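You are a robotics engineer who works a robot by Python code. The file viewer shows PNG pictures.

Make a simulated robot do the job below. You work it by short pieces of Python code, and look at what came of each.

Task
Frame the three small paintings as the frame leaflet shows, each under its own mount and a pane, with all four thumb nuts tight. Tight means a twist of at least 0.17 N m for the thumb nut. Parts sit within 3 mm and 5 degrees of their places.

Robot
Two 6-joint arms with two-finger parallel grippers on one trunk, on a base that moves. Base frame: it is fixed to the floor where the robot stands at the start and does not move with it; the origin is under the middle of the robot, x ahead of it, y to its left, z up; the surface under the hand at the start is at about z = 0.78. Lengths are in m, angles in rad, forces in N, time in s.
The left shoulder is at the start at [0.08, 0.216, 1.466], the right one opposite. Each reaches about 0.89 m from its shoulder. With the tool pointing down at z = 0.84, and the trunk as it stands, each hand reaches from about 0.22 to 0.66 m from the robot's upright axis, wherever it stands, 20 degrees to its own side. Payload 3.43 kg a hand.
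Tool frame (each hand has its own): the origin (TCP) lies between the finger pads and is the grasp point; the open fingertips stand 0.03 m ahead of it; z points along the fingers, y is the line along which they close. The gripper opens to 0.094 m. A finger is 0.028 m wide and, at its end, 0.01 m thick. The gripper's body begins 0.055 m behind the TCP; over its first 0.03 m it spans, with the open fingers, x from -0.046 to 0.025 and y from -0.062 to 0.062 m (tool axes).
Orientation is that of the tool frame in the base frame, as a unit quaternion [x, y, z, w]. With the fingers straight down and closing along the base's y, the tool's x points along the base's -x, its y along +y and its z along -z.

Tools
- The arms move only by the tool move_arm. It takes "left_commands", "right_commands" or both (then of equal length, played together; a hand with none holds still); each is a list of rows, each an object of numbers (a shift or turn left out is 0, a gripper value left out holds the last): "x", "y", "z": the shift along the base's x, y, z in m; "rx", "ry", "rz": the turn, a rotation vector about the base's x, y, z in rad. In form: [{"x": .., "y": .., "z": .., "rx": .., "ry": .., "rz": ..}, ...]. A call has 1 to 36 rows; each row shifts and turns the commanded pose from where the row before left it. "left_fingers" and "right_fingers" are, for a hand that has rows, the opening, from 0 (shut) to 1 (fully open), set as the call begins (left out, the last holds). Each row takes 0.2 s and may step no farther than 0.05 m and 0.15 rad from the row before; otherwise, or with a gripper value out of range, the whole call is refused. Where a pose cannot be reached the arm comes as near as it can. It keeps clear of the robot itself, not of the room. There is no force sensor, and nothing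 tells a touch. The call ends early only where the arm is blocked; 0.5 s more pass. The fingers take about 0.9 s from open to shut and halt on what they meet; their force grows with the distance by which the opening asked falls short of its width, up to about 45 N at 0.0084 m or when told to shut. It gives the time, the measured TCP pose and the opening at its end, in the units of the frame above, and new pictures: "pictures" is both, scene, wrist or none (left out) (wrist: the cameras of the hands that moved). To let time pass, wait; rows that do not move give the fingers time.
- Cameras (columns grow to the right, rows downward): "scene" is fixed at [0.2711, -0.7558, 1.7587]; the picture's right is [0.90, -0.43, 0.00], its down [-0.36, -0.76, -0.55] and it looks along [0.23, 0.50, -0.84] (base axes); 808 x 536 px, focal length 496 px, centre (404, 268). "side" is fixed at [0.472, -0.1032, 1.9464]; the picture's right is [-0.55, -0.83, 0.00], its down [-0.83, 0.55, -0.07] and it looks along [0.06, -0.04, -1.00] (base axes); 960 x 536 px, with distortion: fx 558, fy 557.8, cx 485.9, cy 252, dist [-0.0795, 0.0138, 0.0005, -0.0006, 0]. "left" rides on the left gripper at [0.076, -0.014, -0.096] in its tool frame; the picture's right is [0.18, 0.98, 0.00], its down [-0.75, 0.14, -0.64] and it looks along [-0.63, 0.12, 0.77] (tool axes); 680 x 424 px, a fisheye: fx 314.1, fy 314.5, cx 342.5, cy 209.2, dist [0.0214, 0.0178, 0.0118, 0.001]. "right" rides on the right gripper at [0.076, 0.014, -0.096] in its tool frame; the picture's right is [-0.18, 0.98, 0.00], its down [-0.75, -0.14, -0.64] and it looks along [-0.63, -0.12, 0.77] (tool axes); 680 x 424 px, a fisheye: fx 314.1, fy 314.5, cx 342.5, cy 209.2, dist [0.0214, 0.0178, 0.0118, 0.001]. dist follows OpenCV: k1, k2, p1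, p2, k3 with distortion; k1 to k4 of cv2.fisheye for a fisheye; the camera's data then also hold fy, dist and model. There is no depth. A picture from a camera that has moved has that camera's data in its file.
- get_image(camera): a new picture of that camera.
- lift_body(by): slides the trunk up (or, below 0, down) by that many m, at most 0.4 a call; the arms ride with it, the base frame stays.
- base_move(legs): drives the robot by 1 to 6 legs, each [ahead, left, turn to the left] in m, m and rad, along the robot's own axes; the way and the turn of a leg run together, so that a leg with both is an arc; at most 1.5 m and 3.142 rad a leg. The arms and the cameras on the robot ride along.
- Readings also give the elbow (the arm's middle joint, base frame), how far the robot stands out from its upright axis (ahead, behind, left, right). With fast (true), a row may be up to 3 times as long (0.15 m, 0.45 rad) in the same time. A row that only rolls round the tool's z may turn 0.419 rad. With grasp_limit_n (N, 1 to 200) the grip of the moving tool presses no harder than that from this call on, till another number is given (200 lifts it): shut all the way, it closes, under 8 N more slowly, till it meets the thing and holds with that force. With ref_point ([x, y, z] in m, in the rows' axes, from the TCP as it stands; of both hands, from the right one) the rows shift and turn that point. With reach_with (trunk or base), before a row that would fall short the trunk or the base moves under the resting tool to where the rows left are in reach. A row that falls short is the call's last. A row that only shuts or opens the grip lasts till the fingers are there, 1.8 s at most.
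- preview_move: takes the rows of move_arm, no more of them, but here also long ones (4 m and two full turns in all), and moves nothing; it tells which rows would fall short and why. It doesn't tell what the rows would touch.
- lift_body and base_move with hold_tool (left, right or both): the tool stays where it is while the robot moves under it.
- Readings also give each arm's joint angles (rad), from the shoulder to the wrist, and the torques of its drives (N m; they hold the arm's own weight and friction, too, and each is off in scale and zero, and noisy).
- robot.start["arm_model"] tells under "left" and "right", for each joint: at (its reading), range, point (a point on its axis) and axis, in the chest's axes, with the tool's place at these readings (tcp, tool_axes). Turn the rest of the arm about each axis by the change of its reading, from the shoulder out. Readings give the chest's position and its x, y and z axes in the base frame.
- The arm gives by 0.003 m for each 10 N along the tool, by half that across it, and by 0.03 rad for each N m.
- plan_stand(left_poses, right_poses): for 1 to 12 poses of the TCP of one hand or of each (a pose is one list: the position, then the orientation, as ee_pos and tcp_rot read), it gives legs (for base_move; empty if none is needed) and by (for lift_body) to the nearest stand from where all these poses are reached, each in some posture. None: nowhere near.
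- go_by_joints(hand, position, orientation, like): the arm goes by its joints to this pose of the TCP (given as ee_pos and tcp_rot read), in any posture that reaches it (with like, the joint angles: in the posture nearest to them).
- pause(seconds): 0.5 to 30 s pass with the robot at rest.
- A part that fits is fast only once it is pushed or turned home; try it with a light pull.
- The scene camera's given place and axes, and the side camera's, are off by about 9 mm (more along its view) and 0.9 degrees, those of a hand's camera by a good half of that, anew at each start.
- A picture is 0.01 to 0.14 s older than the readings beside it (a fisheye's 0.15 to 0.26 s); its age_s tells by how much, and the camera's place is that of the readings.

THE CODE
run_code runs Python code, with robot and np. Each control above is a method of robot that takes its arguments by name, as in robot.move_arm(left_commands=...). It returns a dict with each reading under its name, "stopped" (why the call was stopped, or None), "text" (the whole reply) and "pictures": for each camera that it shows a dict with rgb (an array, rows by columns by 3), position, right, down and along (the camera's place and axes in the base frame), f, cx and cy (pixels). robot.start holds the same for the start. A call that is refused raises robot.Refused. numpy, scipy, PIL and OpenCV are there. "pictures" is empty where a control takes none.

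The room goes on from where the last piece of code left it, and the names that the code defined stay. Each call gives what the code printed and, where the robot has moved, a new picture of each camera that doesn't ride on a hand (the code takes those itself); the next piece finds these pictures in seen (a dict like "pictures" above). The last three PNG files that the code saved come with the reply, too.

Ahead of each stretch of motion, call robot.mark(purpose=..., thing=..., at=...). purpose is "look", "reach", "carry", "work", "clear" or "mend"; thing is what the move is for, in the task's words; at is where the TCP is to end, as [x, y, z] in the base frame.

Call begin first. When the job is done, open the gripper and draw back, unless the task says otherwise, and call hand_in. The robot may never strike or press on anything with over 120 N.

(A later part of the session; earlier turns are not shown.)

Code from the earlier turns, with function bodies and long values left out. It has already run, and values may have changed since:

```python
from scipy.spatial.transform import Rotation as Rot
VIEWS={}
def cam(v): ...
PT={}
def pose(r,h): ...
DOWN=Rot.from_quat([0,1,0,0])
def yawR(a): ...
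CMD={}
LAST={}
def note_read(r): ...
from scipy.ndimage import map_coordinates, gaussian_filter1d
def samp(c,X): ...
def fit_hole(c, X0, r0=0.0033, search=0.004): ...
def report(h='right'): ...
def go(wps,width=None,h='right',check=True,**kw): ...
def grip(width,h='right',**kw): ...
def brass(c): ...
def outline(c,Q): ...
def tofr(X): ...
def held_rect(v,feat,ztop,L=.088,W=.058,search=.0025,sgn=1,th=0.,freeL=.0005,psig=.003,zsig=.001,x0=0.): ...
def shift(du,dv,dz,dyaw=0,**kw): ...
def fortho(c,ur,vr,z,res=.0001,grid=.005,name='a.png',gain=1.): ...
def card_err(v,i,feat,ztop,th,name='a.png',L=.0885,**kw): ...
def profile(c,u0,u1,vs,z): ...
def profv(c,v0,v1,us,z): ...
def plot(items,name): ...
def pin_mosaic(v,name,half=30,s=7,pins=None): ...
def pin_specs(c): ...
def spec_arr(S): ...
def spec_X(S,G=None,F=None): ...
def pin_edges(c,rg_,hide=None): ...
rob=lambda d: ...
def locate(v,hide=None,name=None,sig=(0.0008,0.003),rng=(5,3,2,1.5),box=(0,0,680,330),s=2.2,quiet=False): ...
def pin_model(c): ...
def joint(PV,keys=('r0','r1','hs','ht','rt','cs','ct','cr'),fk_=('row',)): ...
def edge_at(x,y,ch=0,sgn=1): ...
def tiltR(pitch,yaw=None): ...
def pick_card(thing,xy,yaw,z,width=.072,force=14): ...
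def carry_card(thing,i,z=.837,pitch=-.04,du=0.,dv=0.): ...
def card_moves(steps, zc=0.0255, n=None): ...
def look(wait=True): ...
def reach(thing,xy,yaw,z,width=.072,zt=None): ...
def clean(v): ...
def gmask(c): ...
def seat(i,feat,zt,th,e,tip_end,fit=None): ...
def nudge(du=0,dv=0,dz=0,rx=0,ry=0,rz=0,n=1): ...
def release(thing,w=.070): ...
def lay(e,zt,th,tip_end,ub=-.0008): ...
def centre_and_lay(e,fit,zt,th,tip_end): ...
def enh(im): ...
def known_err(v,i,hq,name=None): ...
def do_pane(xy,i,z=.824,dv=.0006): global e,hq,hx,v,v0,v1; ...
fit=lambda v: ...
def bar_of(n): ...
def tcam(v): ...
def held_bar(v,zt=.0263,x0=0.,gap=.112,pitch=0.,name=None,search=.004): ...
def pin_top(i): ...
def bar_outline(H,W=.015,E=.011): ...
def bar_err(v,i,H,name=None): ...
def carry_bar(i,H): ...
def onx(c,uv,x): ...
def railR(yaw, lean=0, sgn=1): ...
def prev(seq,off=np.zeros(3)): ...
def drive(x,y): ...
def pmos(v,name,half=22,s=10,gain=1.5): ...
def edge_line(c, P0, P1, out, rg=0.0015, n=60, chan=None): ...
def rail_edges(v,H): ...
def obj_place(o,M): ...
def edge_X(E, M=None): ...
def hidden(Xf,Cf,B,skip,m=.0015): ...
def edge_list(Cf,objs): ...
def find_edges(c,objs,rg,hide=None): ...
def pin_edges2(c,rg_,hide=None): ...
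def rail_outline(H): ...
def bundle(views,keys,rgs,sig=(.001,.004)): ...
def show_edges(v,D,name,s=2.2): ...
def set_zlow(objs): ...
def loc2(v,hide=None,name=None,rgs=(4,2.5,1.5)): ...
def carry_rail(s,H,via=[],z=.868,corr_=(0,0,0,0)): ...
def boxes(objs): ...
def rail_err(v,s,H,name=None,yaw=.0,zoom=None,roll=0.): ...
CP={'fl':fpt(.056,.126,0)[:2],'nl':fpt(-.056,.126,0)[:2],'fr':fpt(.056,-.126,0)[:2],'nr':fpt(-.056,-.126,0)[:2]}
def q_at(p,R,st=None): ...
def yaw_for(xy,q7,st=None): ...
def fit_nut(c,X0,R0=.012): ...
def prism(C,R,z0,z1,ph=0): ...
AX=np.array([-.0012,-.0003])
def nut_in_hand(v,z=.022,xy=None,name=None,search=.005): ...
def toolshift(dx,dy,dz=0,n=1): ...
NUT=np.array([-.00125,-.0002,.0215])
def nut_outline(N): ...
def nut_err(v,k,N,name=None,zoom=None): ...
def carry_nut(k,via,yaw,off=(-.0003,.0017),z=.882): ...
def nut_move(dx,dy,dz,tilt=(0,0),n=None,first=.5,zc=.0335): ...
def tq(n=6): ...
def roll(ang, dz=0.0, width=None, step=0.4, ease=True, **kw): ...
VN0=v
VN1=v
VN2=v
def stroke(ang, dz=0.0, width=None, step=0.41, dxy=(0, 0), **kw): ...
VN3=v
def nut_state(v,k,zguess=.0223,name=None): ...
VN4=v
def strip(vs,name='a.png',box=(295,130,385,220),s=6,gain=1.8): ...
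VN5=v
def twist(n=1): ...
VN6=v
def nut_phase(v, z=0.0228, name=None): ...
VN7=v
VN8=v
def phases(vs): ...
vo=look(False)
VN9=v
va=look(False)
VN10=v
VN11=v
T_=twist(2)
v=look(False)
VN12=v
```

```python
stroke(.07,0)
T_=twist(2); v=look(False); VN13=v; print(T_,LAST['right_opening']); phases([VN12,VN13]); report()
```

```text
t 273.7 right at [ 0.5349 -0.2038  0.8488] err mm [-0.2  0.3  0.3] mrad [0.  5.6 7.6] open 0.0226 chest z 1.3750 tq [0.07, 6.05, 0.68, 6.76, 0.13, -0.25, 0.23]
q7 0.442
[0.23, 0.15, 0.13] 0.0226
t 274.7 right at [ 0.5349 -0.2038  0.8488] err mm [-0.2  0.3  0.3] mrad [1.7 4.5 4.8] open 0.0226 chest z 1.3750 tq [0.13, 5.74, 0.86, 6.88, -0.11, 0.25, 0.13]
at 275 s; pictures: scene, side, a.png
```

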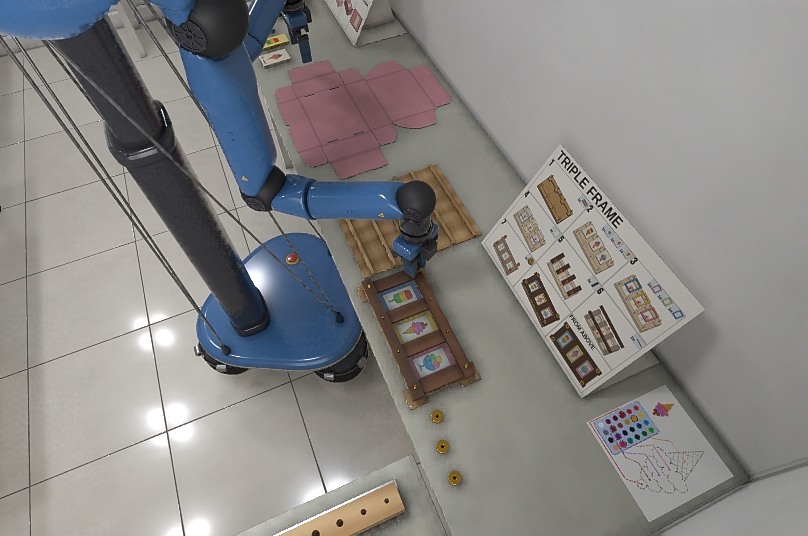

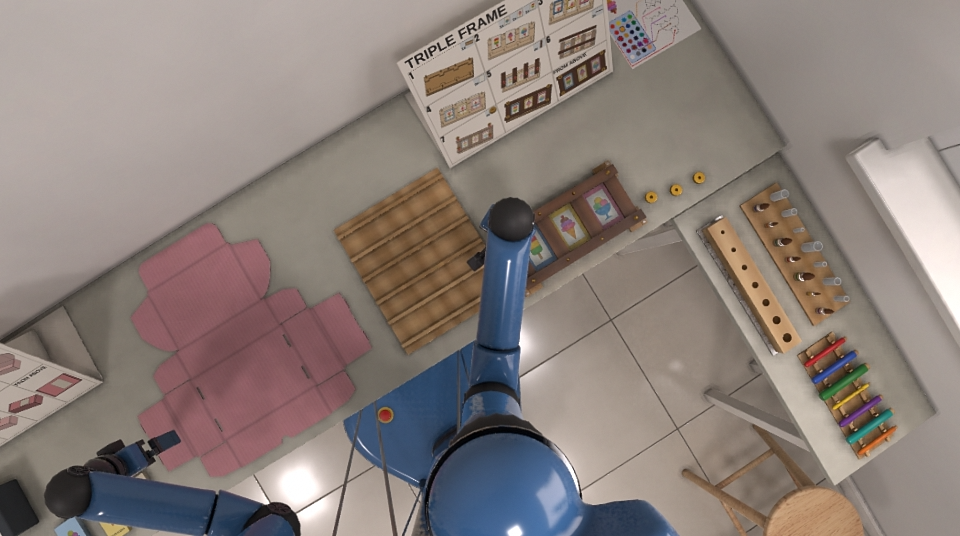

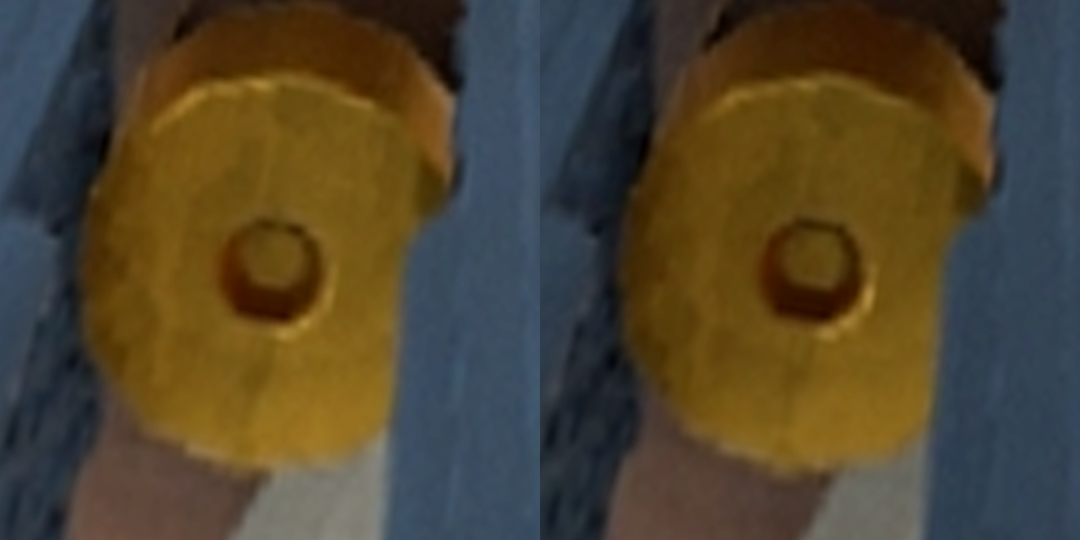

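```python
def phase(v,z=.0228):
    c=tcam(v); C,r,res=fit_hole(c,[AX[0],AX[1],z],r0=.0033,search=.004); out=[]
    for nm,dz,th in(('far',0,np.radians(np.arange(128,232,1.))),('near',.0085,np.radians(np.arange(-50,50,1.)))):
        D_=np.c_[np.cos(th),np.sin(th),0*th]; t=np.arange(.0108,.0140,.00003)
        pr,_=samp(c,C+[0,0,dz]+D_[:,None]*t[None,:,None]); d=pr[:,:10].mean(1)-pr[:,-10:].mean(1); dn=np.linalg.norm(d,axis=1)
        g=-(gaussian_filter1d(pr,5,axis=1,order=1)*(d/dn[:,None])[:,None]).sum(-1); j=g.argmax(1); R_=t[j]; w=np.clip(dn/40,0,1)*((j>3)&(j<len(t)-4))
        best=[]
        for ph in np.radians(np.arange(-15,15,.25)):
            m=.012/np.cos((th-ph)%(np.pi/6)-np.pi/12); A=np.c_[np.ones(len(th)),np.cos(th),np.sin(th)]; ww=w.copy()
            for it in range(3):
                k=np.linalg.lstsq(A*ww[:,None],(R_-m)*ww,rcond=None)[0]; rs=R_-m-A@k; ww=w/np.sqrt(1+(rs/.00012)**2)
            best.append((np.sum(w*np.log1p((rs/.00012)**2))/w.sum(),np.degrees(ph)))
        b=min(best); out.append((b[1],round(b[0],2)))
    return out
for n,w in [('r117',('r117')),('VN0',VN0),('VN1',VN1),('VN2',VN2),('VN3',VN3),('VN4',VN4),('VN5',VN5),('VN6',VN6),('VN7',VN7),('VN8',VN8),('vo',vo),('VN9',VN9),('VN10',VN10),('VN11',VN11),('VN12',VN12),('VN13',VN13)]:
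    print(n,VIEWS[w][0]['raw'][5],[(round(float(a),1),float(b)) for a,b in phase(w)])
```

```text
r117 0.04 [(14.3, 0.55), (11.5, 0.66)]
VN0 0.0223 [(5.0, 1.73), (9.8, 0.99)]
VN1 0.0222 [(4.5, 0.9), (8.0, 0.65)]
VN2 0.0222 [(4.2, 0.98), (8.2, 0.42)]
VN3 0.0335 [(7.8, 1.12), (5.8, 1.3)]
VN4 0.0227 [(-5.5, 1.0), (-9.2, 0.38)]
VN5 0.0228 [(7.5, 1.16), (7.5, 0.48)]
VN6 0.0243 [(5.5, 1.05), (4.8, 0.71)]
VN7 0.0235 [(5.8, 0.77), (4.5, 0.64)]
VN8 0.0235 [(1.8, 1.38), (2.0, 0.58)]
vo 0.0317 [(-1.0, 1.29), (-5.2, 0.79)]
VN9 0.0247 [(-1.5, 0.68), (1.8, 0.58)]
VN10 0.024 [(-2.0, 0.73), (2.2, 0.56)]
VN11 0.0227 [(5.0, 1.08), (9.5, 0.57)]
VN12 0.0225 [(6.5, 1.27), (8.8, 0.6)]
VN13 0.0226 [(5.2, 1.17), (6.0, 0.74)]
at 275 s; pictures: none, as the robot has not moved
```

```python
stroke(.10,0,width=0,grasp_limit_n=30)
T_=twist(2); v=look(False); VN14=v; print(T_,LAST['right_opening'],phase(v)); phases([VN13,VN14]); report()
```

```text
t 276.3 right at [ 0.5351 -0.2041  0.849 ] err mm [0.  0.  0.5] mrad [3.8 3.2 3.9] open 0.0223 chest z 1.3750 tq [-0.03, 7.6, 0.89, 8.12, -0.27, -0.01, 0.24]
q7 0.546
[0.24, 0.13, 0.16] 0.0223 [(np.float64(6.25), np.float64(1.17)), (np.float64(6.25), np.float64(0.65))]
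t 277.3 right at [ 0.5353 -0.2041  0.8492] err mm [0.2 0.  0.7] mrad [3.8 3.2 1.1] open 0.0223 chest z 1.3750 tq [-0.15, 7.37, 0.72, 8.2, -0.17, 0.12, 0.16]
at 277 s; pictures: scene, side, a.png
```

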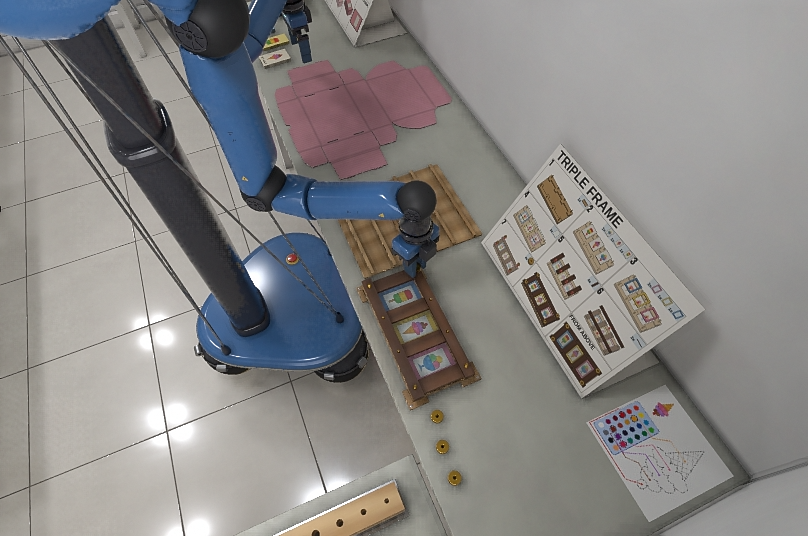

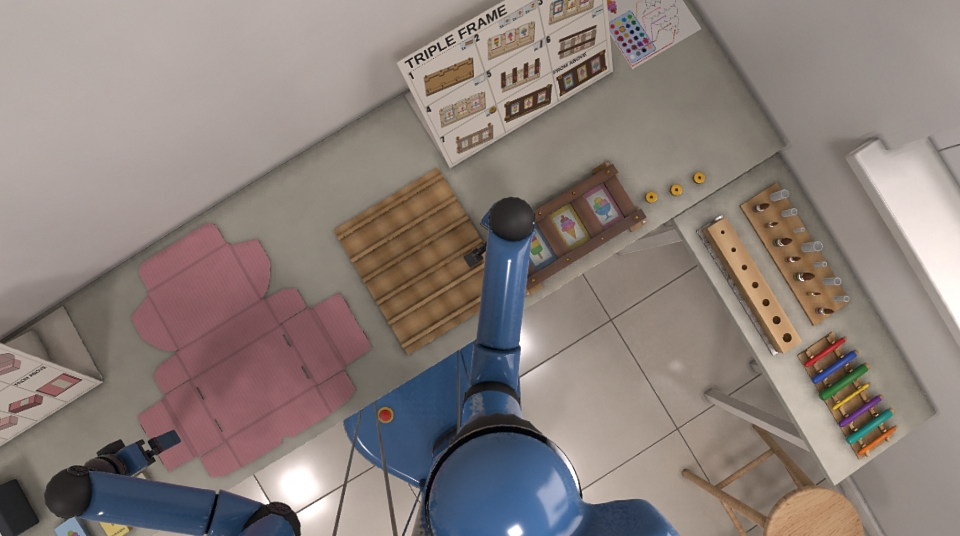

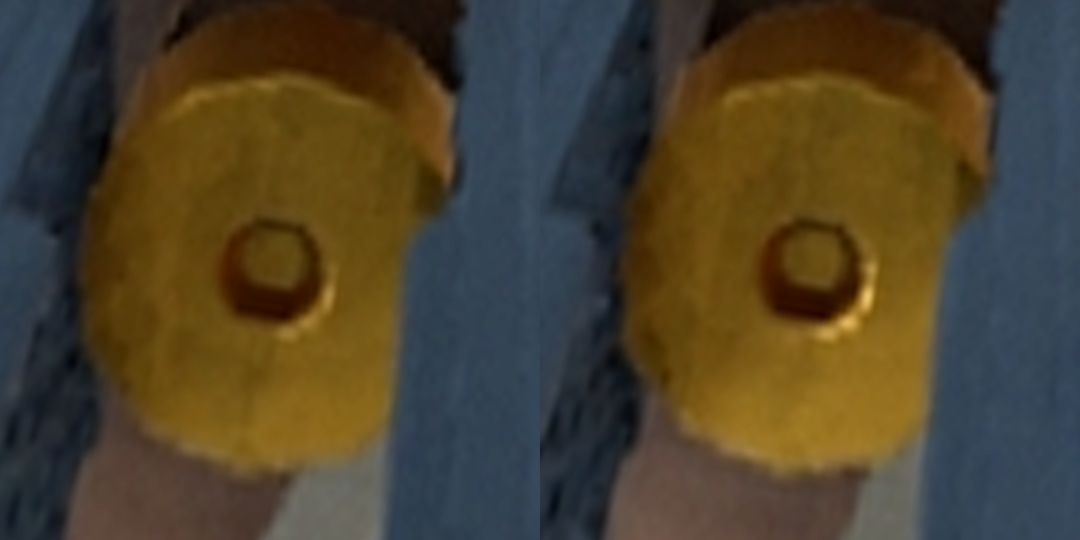

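```python
stroke(.35,-.0005,step=.2)
T_=twist(2); v=look(False); VN15=v; print(T_,LAST['right_opening'],phase(v)); phases([VN14,VN15]); report()
```

```text
t 278.0 right at [ 0.5355 -0.2036  0.8488] err mm [0.4 0.5 0.8] mrad [ 5.2  2.  18.5] open 0.0223 chest z 1.3756 tq [1.47, 5.93, 0.76, 7.69, -0.67, -0.16, 0.52]
q7 0.881
[0.52, 0.45, 0.42] 0.0223 [(np.float64(5.0), np.float64(0.91)), (np.float64(4.5), np.float64(0.51))]
t 279.0 right at [ 0.5349 -0.2037  0.8488] err mm [-0.2  0.4  0.8] mrad [ 8.  -0.8 10. ] open 0.0223 chest z 1.3755 tq [1.26, 6.99, 0.85, 7.11, -0.6, -0.32, 0.42]
at 279 s; pictures: scene, side, a.png
```

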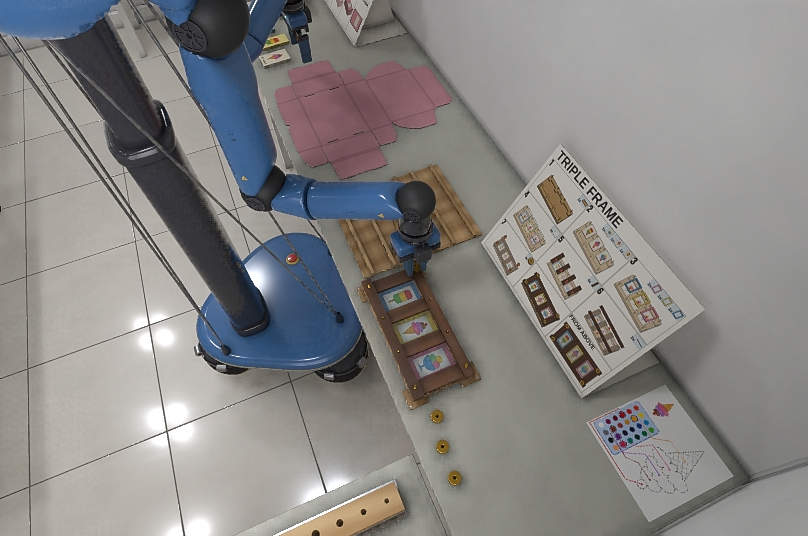

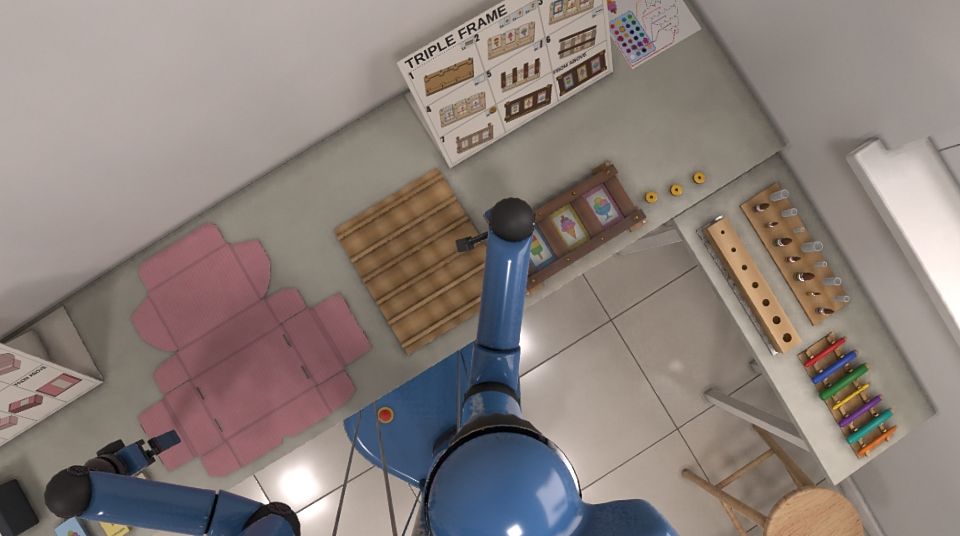

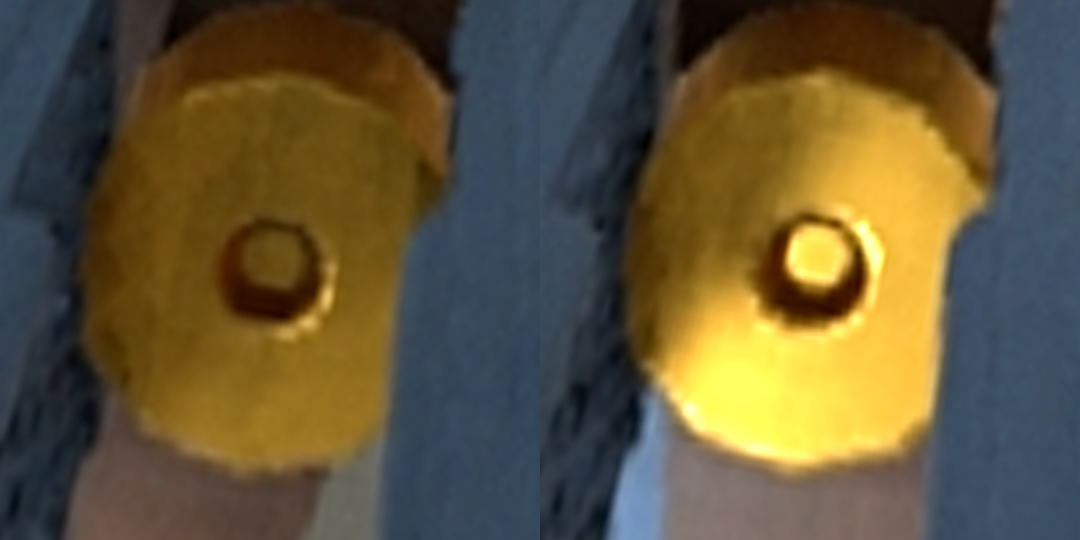

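```python
robot.mark(purpose='clear',thing='a thumb nut',at=[CMD['right'][0][0],CMD['right'][0][1],.880])
grip(.038); vr=look(False); phases([VN15,vr]); VT1=vr
here=np.array(LAST['robot x, y, heading'][:2])
for st in [(.156,-.02),(.16,-.05),(.13,-.05)]:
    off=np.r_[here-np.array(st),0]; S3=np.r_[st,1.3755]; print(st)
    for k in('nl','nr','fr'):
        y0=yaw_for(CP[k],-2.88,S3); P_=lambda z:[CP[k][0],CP[k][1],z]
        up=(CMD['right'][0]+[0,0,.033]-off,CMD['right'][1])
        print(' ',k,round(y0,2),np.round(q_at(P_(.882),DOWN,S3),2),prev([up,(P_(.882),yawR(0)),(P_(.882),yawR(y0)),(P_(.853),yawR(y0))]+[(P_(.849),yawR(y0-a)) for a in np.arange(.576,5.77,.576)],off)[:300])
    for n in('N1h','N2h','N3h'):
        print(' ',n,np.round(q_at(np.r_[PT[n][:2],.812],DOWN,S3),2),prev([up,(np.r_[PT[n][:2],.88],yawR(0)),(np.r_[PT[n][:2],.88],yawR(1.7)),(np.r_[PT[n][:2],.812],yawR(1.7))],off)[:200])
```

```text
t 280.0 right at [ 0.5351 -0.2035  0.8496] err mm [0.  0.6 1.6] mrad [-0.5  4.9  1.6] open 0.0377 chest z 1.3755 tq [-0.3, 6.53, 0.78, 6.83, -0.09, 0.07, 0.09]
(0.156, -0.02)
  nl 3.06 [-0.18 -0.45  0.    2.31 -0.   -1.86  0.18] every row is in reach
  nr 2.0 [ 0.88 -0.18  0.    2.1  -0.   -1.92 -0.88] every row is in reach
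  fr 2.23 [ 0.65  0.05  0.    1.86 -0.   -1.91 -0.65] every row is in reach
  N1h [ 0.96 -0.03  0.    1.74 -0.   -1.7  -0.96] every row is in reach
  N2h [ 1.08  0.07  0.    1.61 -0.   -1.69 -1.08] every row is in reach
  N3h [ 1.15  0.22  0.    1.43 -0.   -1.65 -1.15] every row is in reach
(0.16, -0.05)
  nl 3.22 [-0.34 -0.44  0.    2.3   0.   -1.86  0.34] right hand would fall short: row 3, 4, 5, 6, 7, 8, 9 (row 3: joint 6 at its end (1 is at the shoulder); short by 0.001 m and 0.384 rad; another posture of the arm reaches the last pose; with reach_with the robot looks for a place from which the rows are in reach)
  nr 2.06 [ 0.82 -0.25  0.    2.16 -0.   -1.91 -0.82] right hand would fall short: row 2, 3, 4, 5, 6, 7, 8, 9, 10, 11, 12, 13, 14 (row 2: the arm would meet the robot's body; short by 0.004 m and 0.122 rad; the last pose is in reach with the trunk moved by -0.05 m; with reach_with the robot looks for a place from which the rows are in reach)
  fr 2.29 [ 0.59 -0.01  0.    1.93 -0.   -1.92 -0.59] every row is in reach
  N1h [ 0.91 -0.11  0.    1.81 -0.   -1.7  -0.91] every row is in reach
  N2h [ 1.05 -0.01  0.    1.7  -0.   -1.7  -1.05] every row is in reach
  N3h [ 1.13  0.13  0.    1.54 -0.   -1.67 -1.13] every row is in reach
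(0.13, -0.05)
  nl 3.17 [-0.29 -0.35  0.    2.24 -0.   -1.89  0.29] right hand would fall short: row 3, 4, 5, 6, 7, 8, 9 (row 3: joint 6 at its end (1 is at the shoulder); short by 0.001 m and 0.384 rad; another posture of the arm reaches the last pose; with reach_with the robot looks for a place from which the rows are in reach)
  nr 2.14 [ 0.74 -0.19  0.    2.11 -0.   -1.92 -0.74] every row is in reach
  fr 2.34 [ 0.54  0.06  0.    1.85 -0.   -1.91 -0.54] every row is in reach
  N1h [ 0.84 -0.05  0.    1.76 -0.   -1.7  -0.84] every row is in reach
  N2h [ 0.98  0.04  0.    1.65 -0.   -1.69 -0.98] every row is in reach
  N3h [ 1.07  0.17  0.    1.49 -0.   -1.66 -1.07] every row is in reach
at 280 s; pictures: scene, side, a.png
```

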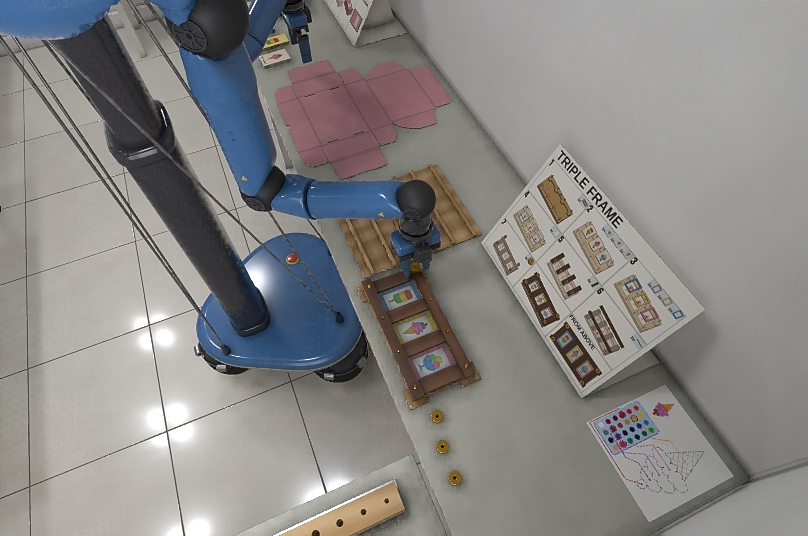

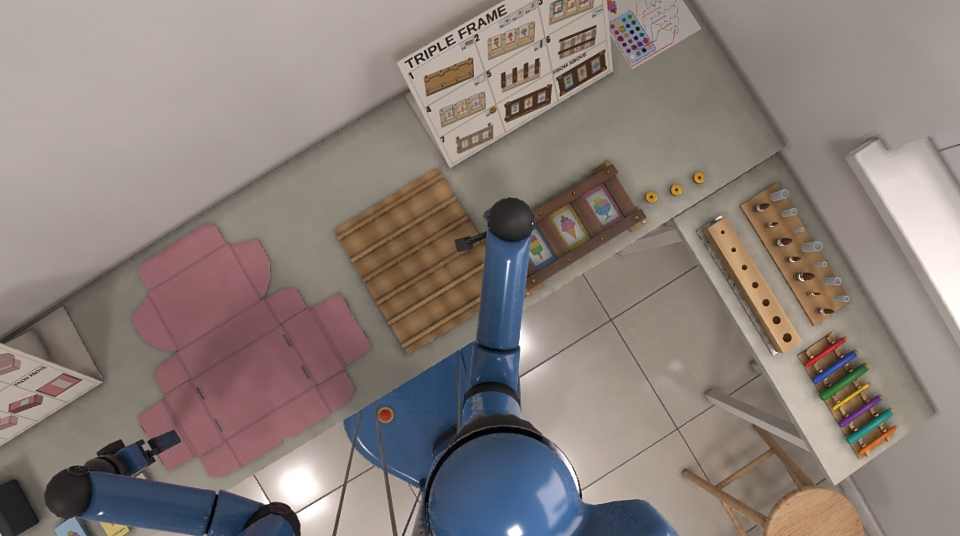

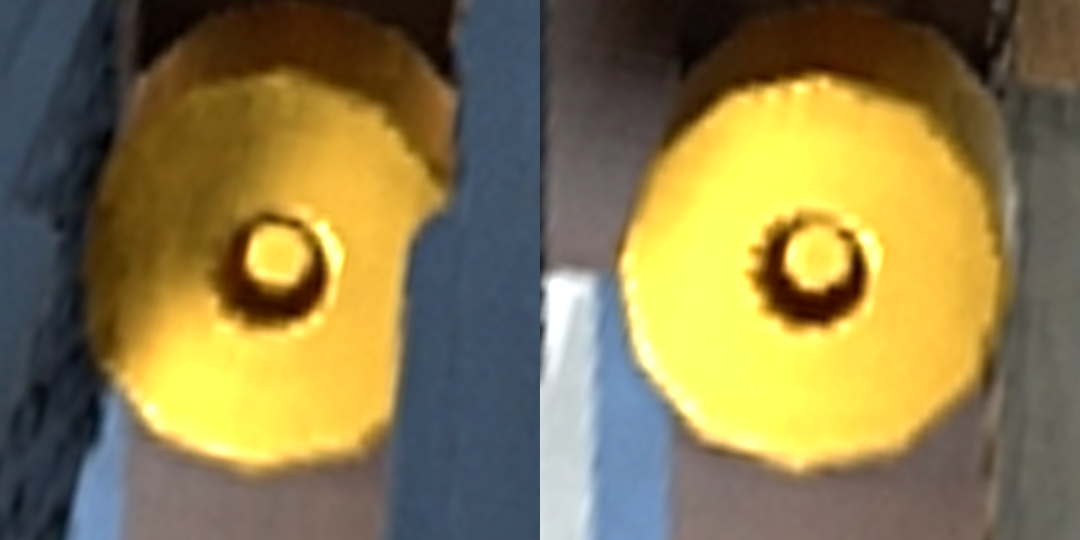

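```python
robot.mark(purpose='reach',thing='a thumb nut',at=[PT['N1h'][0],PT['N1h'][1],.8125])
p,R=CMD['right']
try:
    stroke(-2.0,.882-p[2])
except robot.Refused as ex:
    print('refused',ex)
    go([(np.r_[p[:2],.882],Rot.from_rotvec([0,0,.45])*R)])
err0={h:pose(LAST,h)[0]-CMD[h][0] for h in('left','right')}; ch0=np.array(LAST['chest position'])
b0,b1=drive(.14,-.025); d=np.array(LAST['chest position'])-ch0; d[2]=0; print(d,err0)
for h in('left','right'): CMD[h]=(CMD[h][0]+d,CMD[h][1]); report(h)
v=look(False); c=loc2(v,None,'a.png')
```

```text
refused row 1 steps farther than a row can; nothing moved
t 282.0 right at [ 0.5336 -0.2042  0.8843] err mm [-1.5 -0.1  2.3] mrad [-2.1  5.7  2.1] open 0.0377 chest z 1.3754 tq [-0.23, 6.7, 0.77, 6.62, -0.04, 0.14, 0.1]
t: 284.7
left_ee_pos: [0.469, 0.3918, 0.894]
left_tcp_rot: [-0.005, 1.0, 0.001, 0.0]
left_opening: 0.0939
left_joint angles: [0.679, -0.058, 0.0, 2.021, 0.0, -1.965, -0.679]
left_joint torques: [0.77,
[0.144, -0.0301, 0.011] [0.1419, -0.0317, 1.3749]
left was [0.5533 0.6222 0.895 ] reads [0.469  0.3918 0.894 ] [0.002 0.    0.01 ]
right was [ 0.5351 -0.2041  0.882 ] reads [ 0.4592 -0.4339  0.8813] [0.0024 0.0052 0.0137]
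[-0.0791 -0.2343  0.    ] {'left': array([-0.0002, -0.0011, -0.0014]), 'right': array([-0.0015, -0.0001,  0.0023])}
t 284.7 left at [0.469  0.3918 0.894 ] err mm [-5.2  3.9 -1. ] mrad [ 2.  0. 10.] open 0.0939 chest z 1.3749 tq [0.77, 7.78, -0.02, 7.16, 0.03, 0.01, -0.09]
t 284.7 right at [ 0.4592 -0.4339  0.8813] err mm [ 3.2  4.5 -0.7] mrad [ 2.4  5.2 13.7] open 0.0377 chest z 1.3749 tq [0.2, 6.04, 0.63, 6.83, 0.01, 0.01, 0.05]
r141 n 268 mad 0.20 tool-cmd [ 5.24  6.89 -0.04] [-0.2  3.7 14.4] sd [0.27 0.19 0.15 2.12 3.07 1.25]
at 285 s; pictures: scene, side, a.png
```

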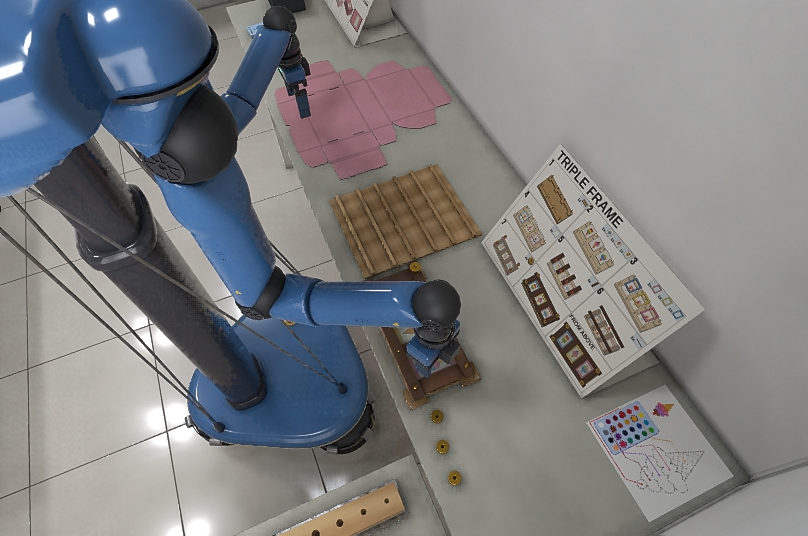

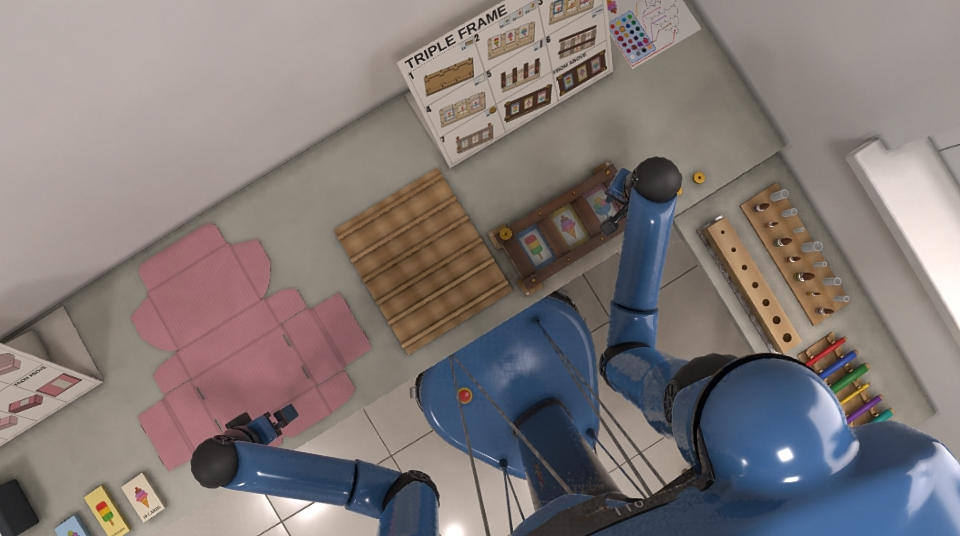

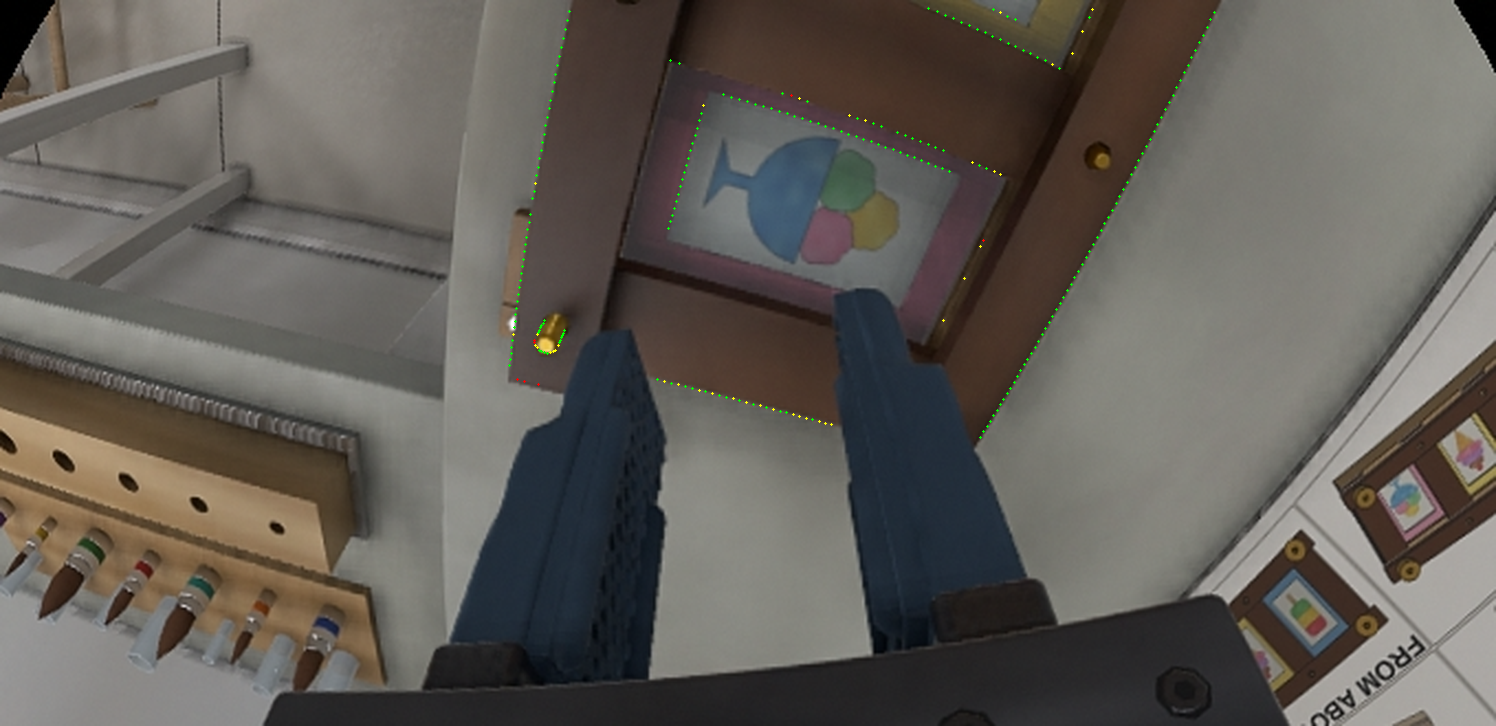

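```python
Q=Rot.from_rotvec([0,0,.011]); ch=np.array(LAST['chest position'])*[1,1,0]
for h in('left','right'): CMD[h]=(Q.apply(CMD[h][0]-ch)+ch,Q*CMD[h][1]); report(h)
def cur_yaw(): return float((CMD['right'][1]*DOWN.inv()).as_rotvec()[2])
def nut_corner_angle(v,X):
    # the angle (mod 30 deg) of the nut's corners in the base frame, from the far part of its outline
    c=cam(v); d=X[:2]-c['position'][:2]; a0=np.arctan2(d[1],d[0]); th=a0+np.radians(np.arange(-80,80,1.5)); D_=np.c_[np.cos(th),np.sin(th),0*th]; t=np.arange(.0108,.0140,.00003)
    pr,_=samp(c,X+D_[:,None]*t[None,:,None]); g=gaussian_filter1d(pr[...,2],5,axis=1,order=1); R_=t[g.argmax(1)]; best=[]
    for ph in np.radians(np.arange(0,30,.5)):
        m=.012/np.cos((th-ph)%(np.pi/6)-np.pi/12); A=np.c_[np.ones(len(th)),np.cos(th),np.sin(th)]; k=np.linalg.lstsq(A,R_-m,rcond=None)[0]; best.append((np.std(R_-m-A@k),np.degrees(ph)))
    return min(best)[1]
for n in('N1h','N2h','N3h'): print(n,[nut_corner_angle(w,PT[n]) for w in('r86','r88','r89','r90')])
```

```text
t 284.7 left at [0.469  0.3918 0.894 ] err mm [-0.6  0.3 -1. ] mrad [ 2.  0. -1.] open 0.0939 chest z 1.3749 tq [0.77, 7.78, -0.02, 7.16, 0.03, 0.01, -0.09]
t 284.7 right at [ 0.4592 -0.4339  0.8813] err mm [-1.2  1.  -0.7] mrad [2.4 5.2 2.7] open 0.0377 chest z 1.3749 tq [0.2, 6.04, 0.63, 6.83, 0.01, 0.01, 0.05]
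N1h [np.float64(26.5), np.float64(26.5), np.float64(27.0), np.float64(27.0)]
N2h [np.float64(10.5), np.float64(9.5), np.float64(8.0), np.float64(7.0)]
N3h [np.float64(16.0), np.float64(14.999999999999998), np.float64(17.0), np.float64(15.5)]
at 285 s; pictures: none, as the robot has not moved
```

```python
def reach_nut(n,yaw,off=(-.0008,0),via=[],z=.8130,zt=.878):
    t=PT[n][:2]+off; robot.mark(purpose='reach',thing='a thumb nut',at=[t[0],t[1],z])
    y0=cur_yaw()
    go(via+[([t[0],t[1],zt-.012],yawR(y0+.8*(yaw-y0))),([t[0],t[1],.835],yawR(yaw)),([t[0],t[1],z],None)],width=.040,blend=.02,rstep=.145)
    v=look(); zz=cam(v)['tool'][0][2]-.790; C=nut_in_hand(v,zz,name='b.png'); return v,C
v0,C=reach_nut('N1h',np.radians(34.2),via=[([.445,-.485,.880],yawR(-.55))])
c=loc2(v0,nut_outline(NUT),'a.png'); zz=c['tool'][0][2]-.790; C=nut_in_hand(v0,zz); print(phase(v0))
```

```text
t 288.3 right at [ 0.4316 -0.5142  0.812 ] err mm [-1.6  3.  -1. ] mrad [-3.1  3.2  4.2] open 0.0404 chest z 1.3762 tq [-0.38, 8.36, 0.76, 6.88, -0.1, 0.13, 0.11]
nut hole in tool mm [-0.52 -0.24 22.96] r 3.21 res 0.11 off axis [0.68 0.06]
r142 n 155 mad 0.14 tool-cmd [0.31 1.29 0.09] [0.  0.7 4.5] sd [0.39 0.65 0.55 1.47 3.66 1.08]
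nut hole in tool mm [-0.61 -0.26 23.09] r 3.22 res 0.11 off axis [0.59 0.04]
[(np.float64(10.75), np.float64(0.48)), (np.float64(9.5), np.float64(0.48))]
at 289 s; pictures: scene, side, b.png, a.png
```

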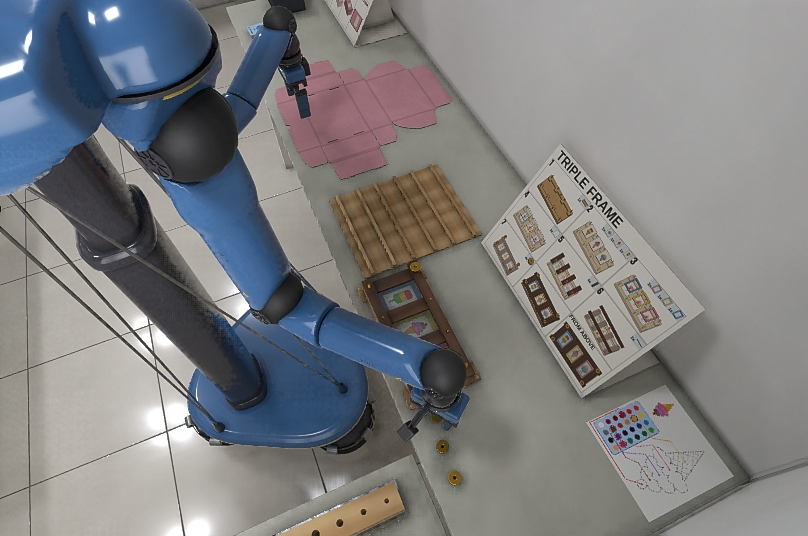

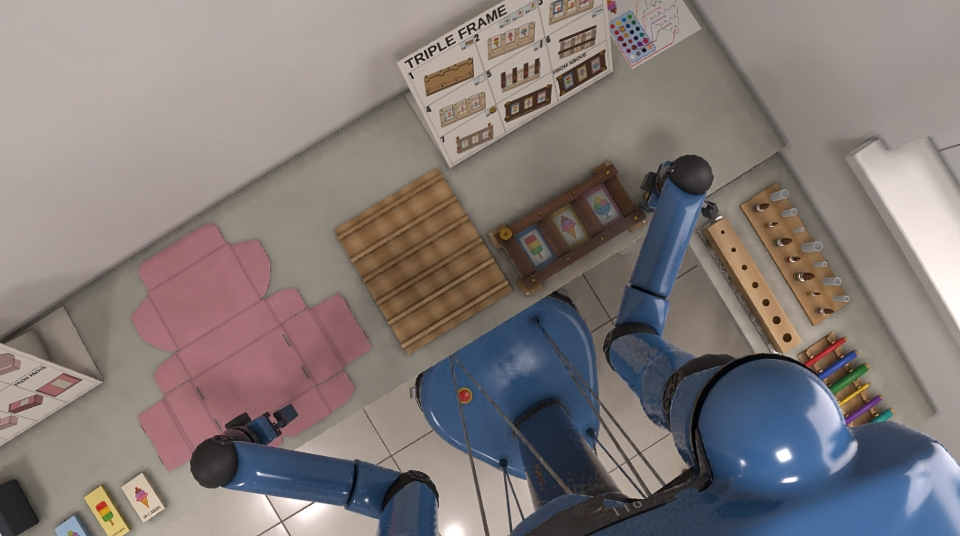

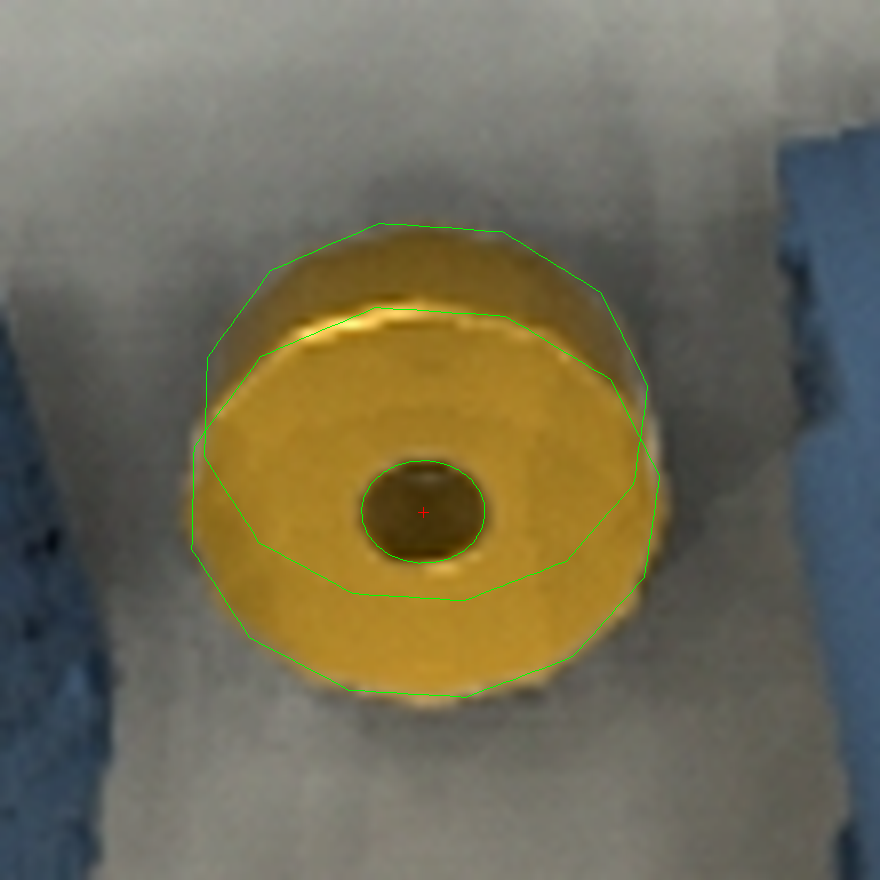

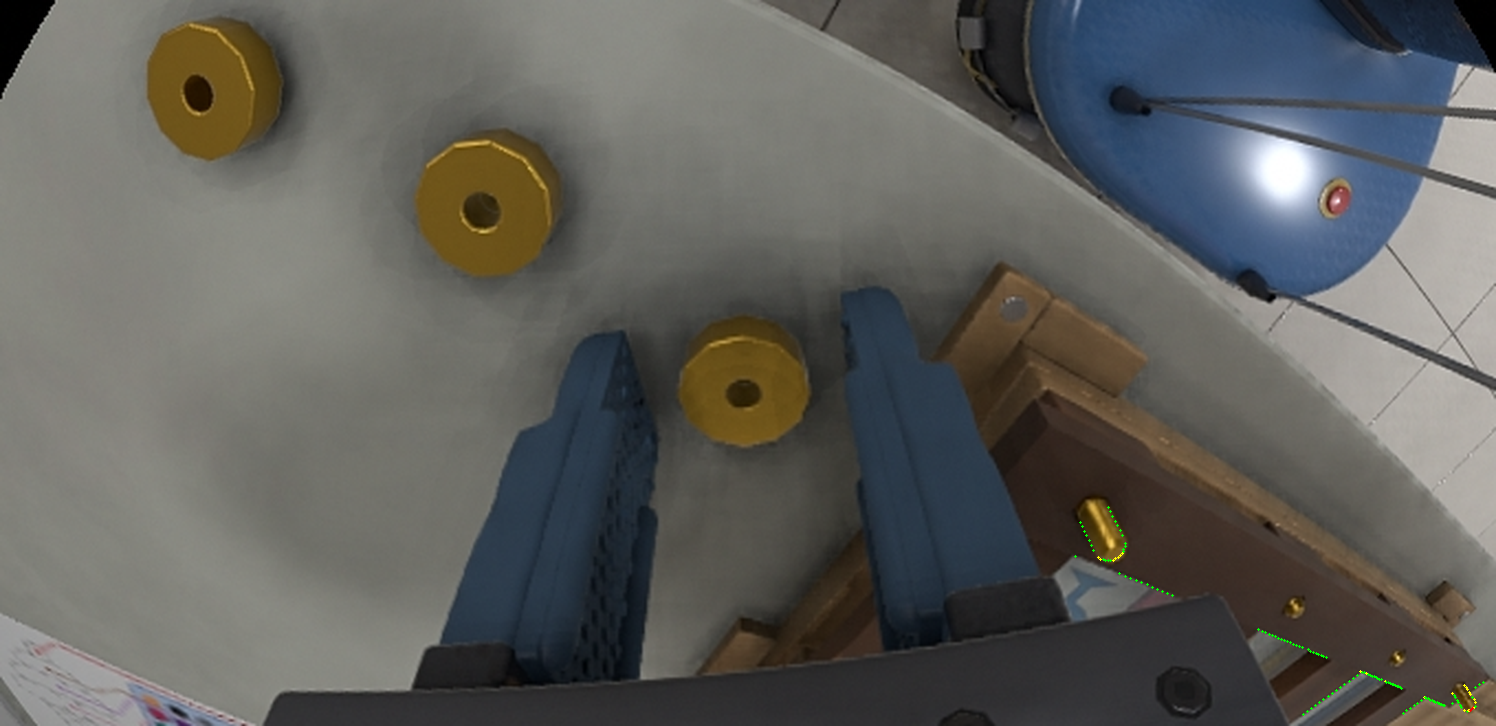

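```python
def grip_nut(C,dz=0.,force=22):
    p,R=CMD['right']; d=R.apply([C[0]-AX[0],C[1]-AX[1],0]); d[2]=dz
    r=robot.move_arm(right_commands=[dict(x=float(d[0]),y=float(d[1]),z=float(d[2]))]+[{}]*4,right_fingers=0.,grasp_limit_n=force); CMD['right']=(p+d,R); note_read(r); report()
    v=look(); report(); return v
v1=grip_nut(C,-.0003); c=loc2(v1,nut_outline(NUT)); zz=c['tool'][0][2]-.790; NUT=nut_in_hand(v1,zz); print(phase(v1))
assert .0215<LAST['right_opening']<.0255
def carry_nut(k,via,yaw,off=(-.0008,0),z=.882):
    t=np.r_[CP[k]+off,z]; robot.mark(purpose='carry',thing='a thumb nut',at=[t[0],t[1],.853])
    go(via+[(t,yawR(yaw))],blend=.02,rstep=.145); return look()
p=CMD['right'][0]; y0=cur_yaw(); y1=yaw_for(CP['nr'],-2.9)
v=carry_nut('nr',[([p[0],p[1],.835],yawR(y0+.1)),([p[0]-.003,p[1]+.012,.880],yawR((y0+y1)/2))],y1,off=(-.001,-.001))
NUT=nut_in_hand(v,NUT[2]); e=nut_err(v,'nr',NUT,'a.png','b.png'); print(LAST['right_joint angles'])
```

```text
t 290.7 right at [ 0.4317 -0.5154  0.8126] err mm [-1.   2.1 -0.1] mrad [-3.1  3.2  1.7] open 0.0237 chest z 1.3762 tq [-0.12, 7.26, 0.82, 6.91, -0.02, 0.05, 0.04]
t 291.2 right at [ 0.4317 -0.5153  0.8126] err mm [-1.   2.2 -0.1] mrad [-3.1  3.2  1.7] open 0.0237 chest z 1.3762 tq [-0.22, 7.55, 0.87, 6.81, -0.02, 0.0, 0.07]
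r143 n 158 mad 0.20 tool-cmd [-0.03  1.67 -0.11] [-1.4  2.   4.3] sd [0.39 0.62 0.54 1.49 3.69 1.08]
nut hole in tool mm [-1.   -0.46 22.59] r 3.15 res 0.20 off axis [ 0.2  -0.16]
[(np.float64(9.0), np.float64(1.06)), (np.float64(11.0), np.float64(0.62))]
t 294.4 right at [ 0.4136 -0.4521  0.8822] err mm [-1.4  2.2  0.2] mrad [ 2.4 -3.7  2. ] open 0.0237 chest z 1.3762 tq [-0.43, 5.92, 0.68, 6.72, -0.1, 0.17, 0.05]
nut hole in tool mm [-1.17 -0.48 22.59] r 3.30 res 0.28 off axis [ 0.03 -0.18]
r144 n 290 mad 0.15 tool-cmd [1.17 1.25 0.62] [ 4.1 -2.4  7.3] sd [0.24 0.17 0.29 1.16 2.64 0.9 ]
nut off the pin mm (x,y), bottom over the tip [ 0.09  1.64 23.08] axis off [-0.08  1.58] tilt mrad [2.4 4.1]
[0.841, -0.183, 0.0, 2.11, 0.003, -1.923, -2.913]
at 295 s; pictures: scene, side, a.png, b.png
```

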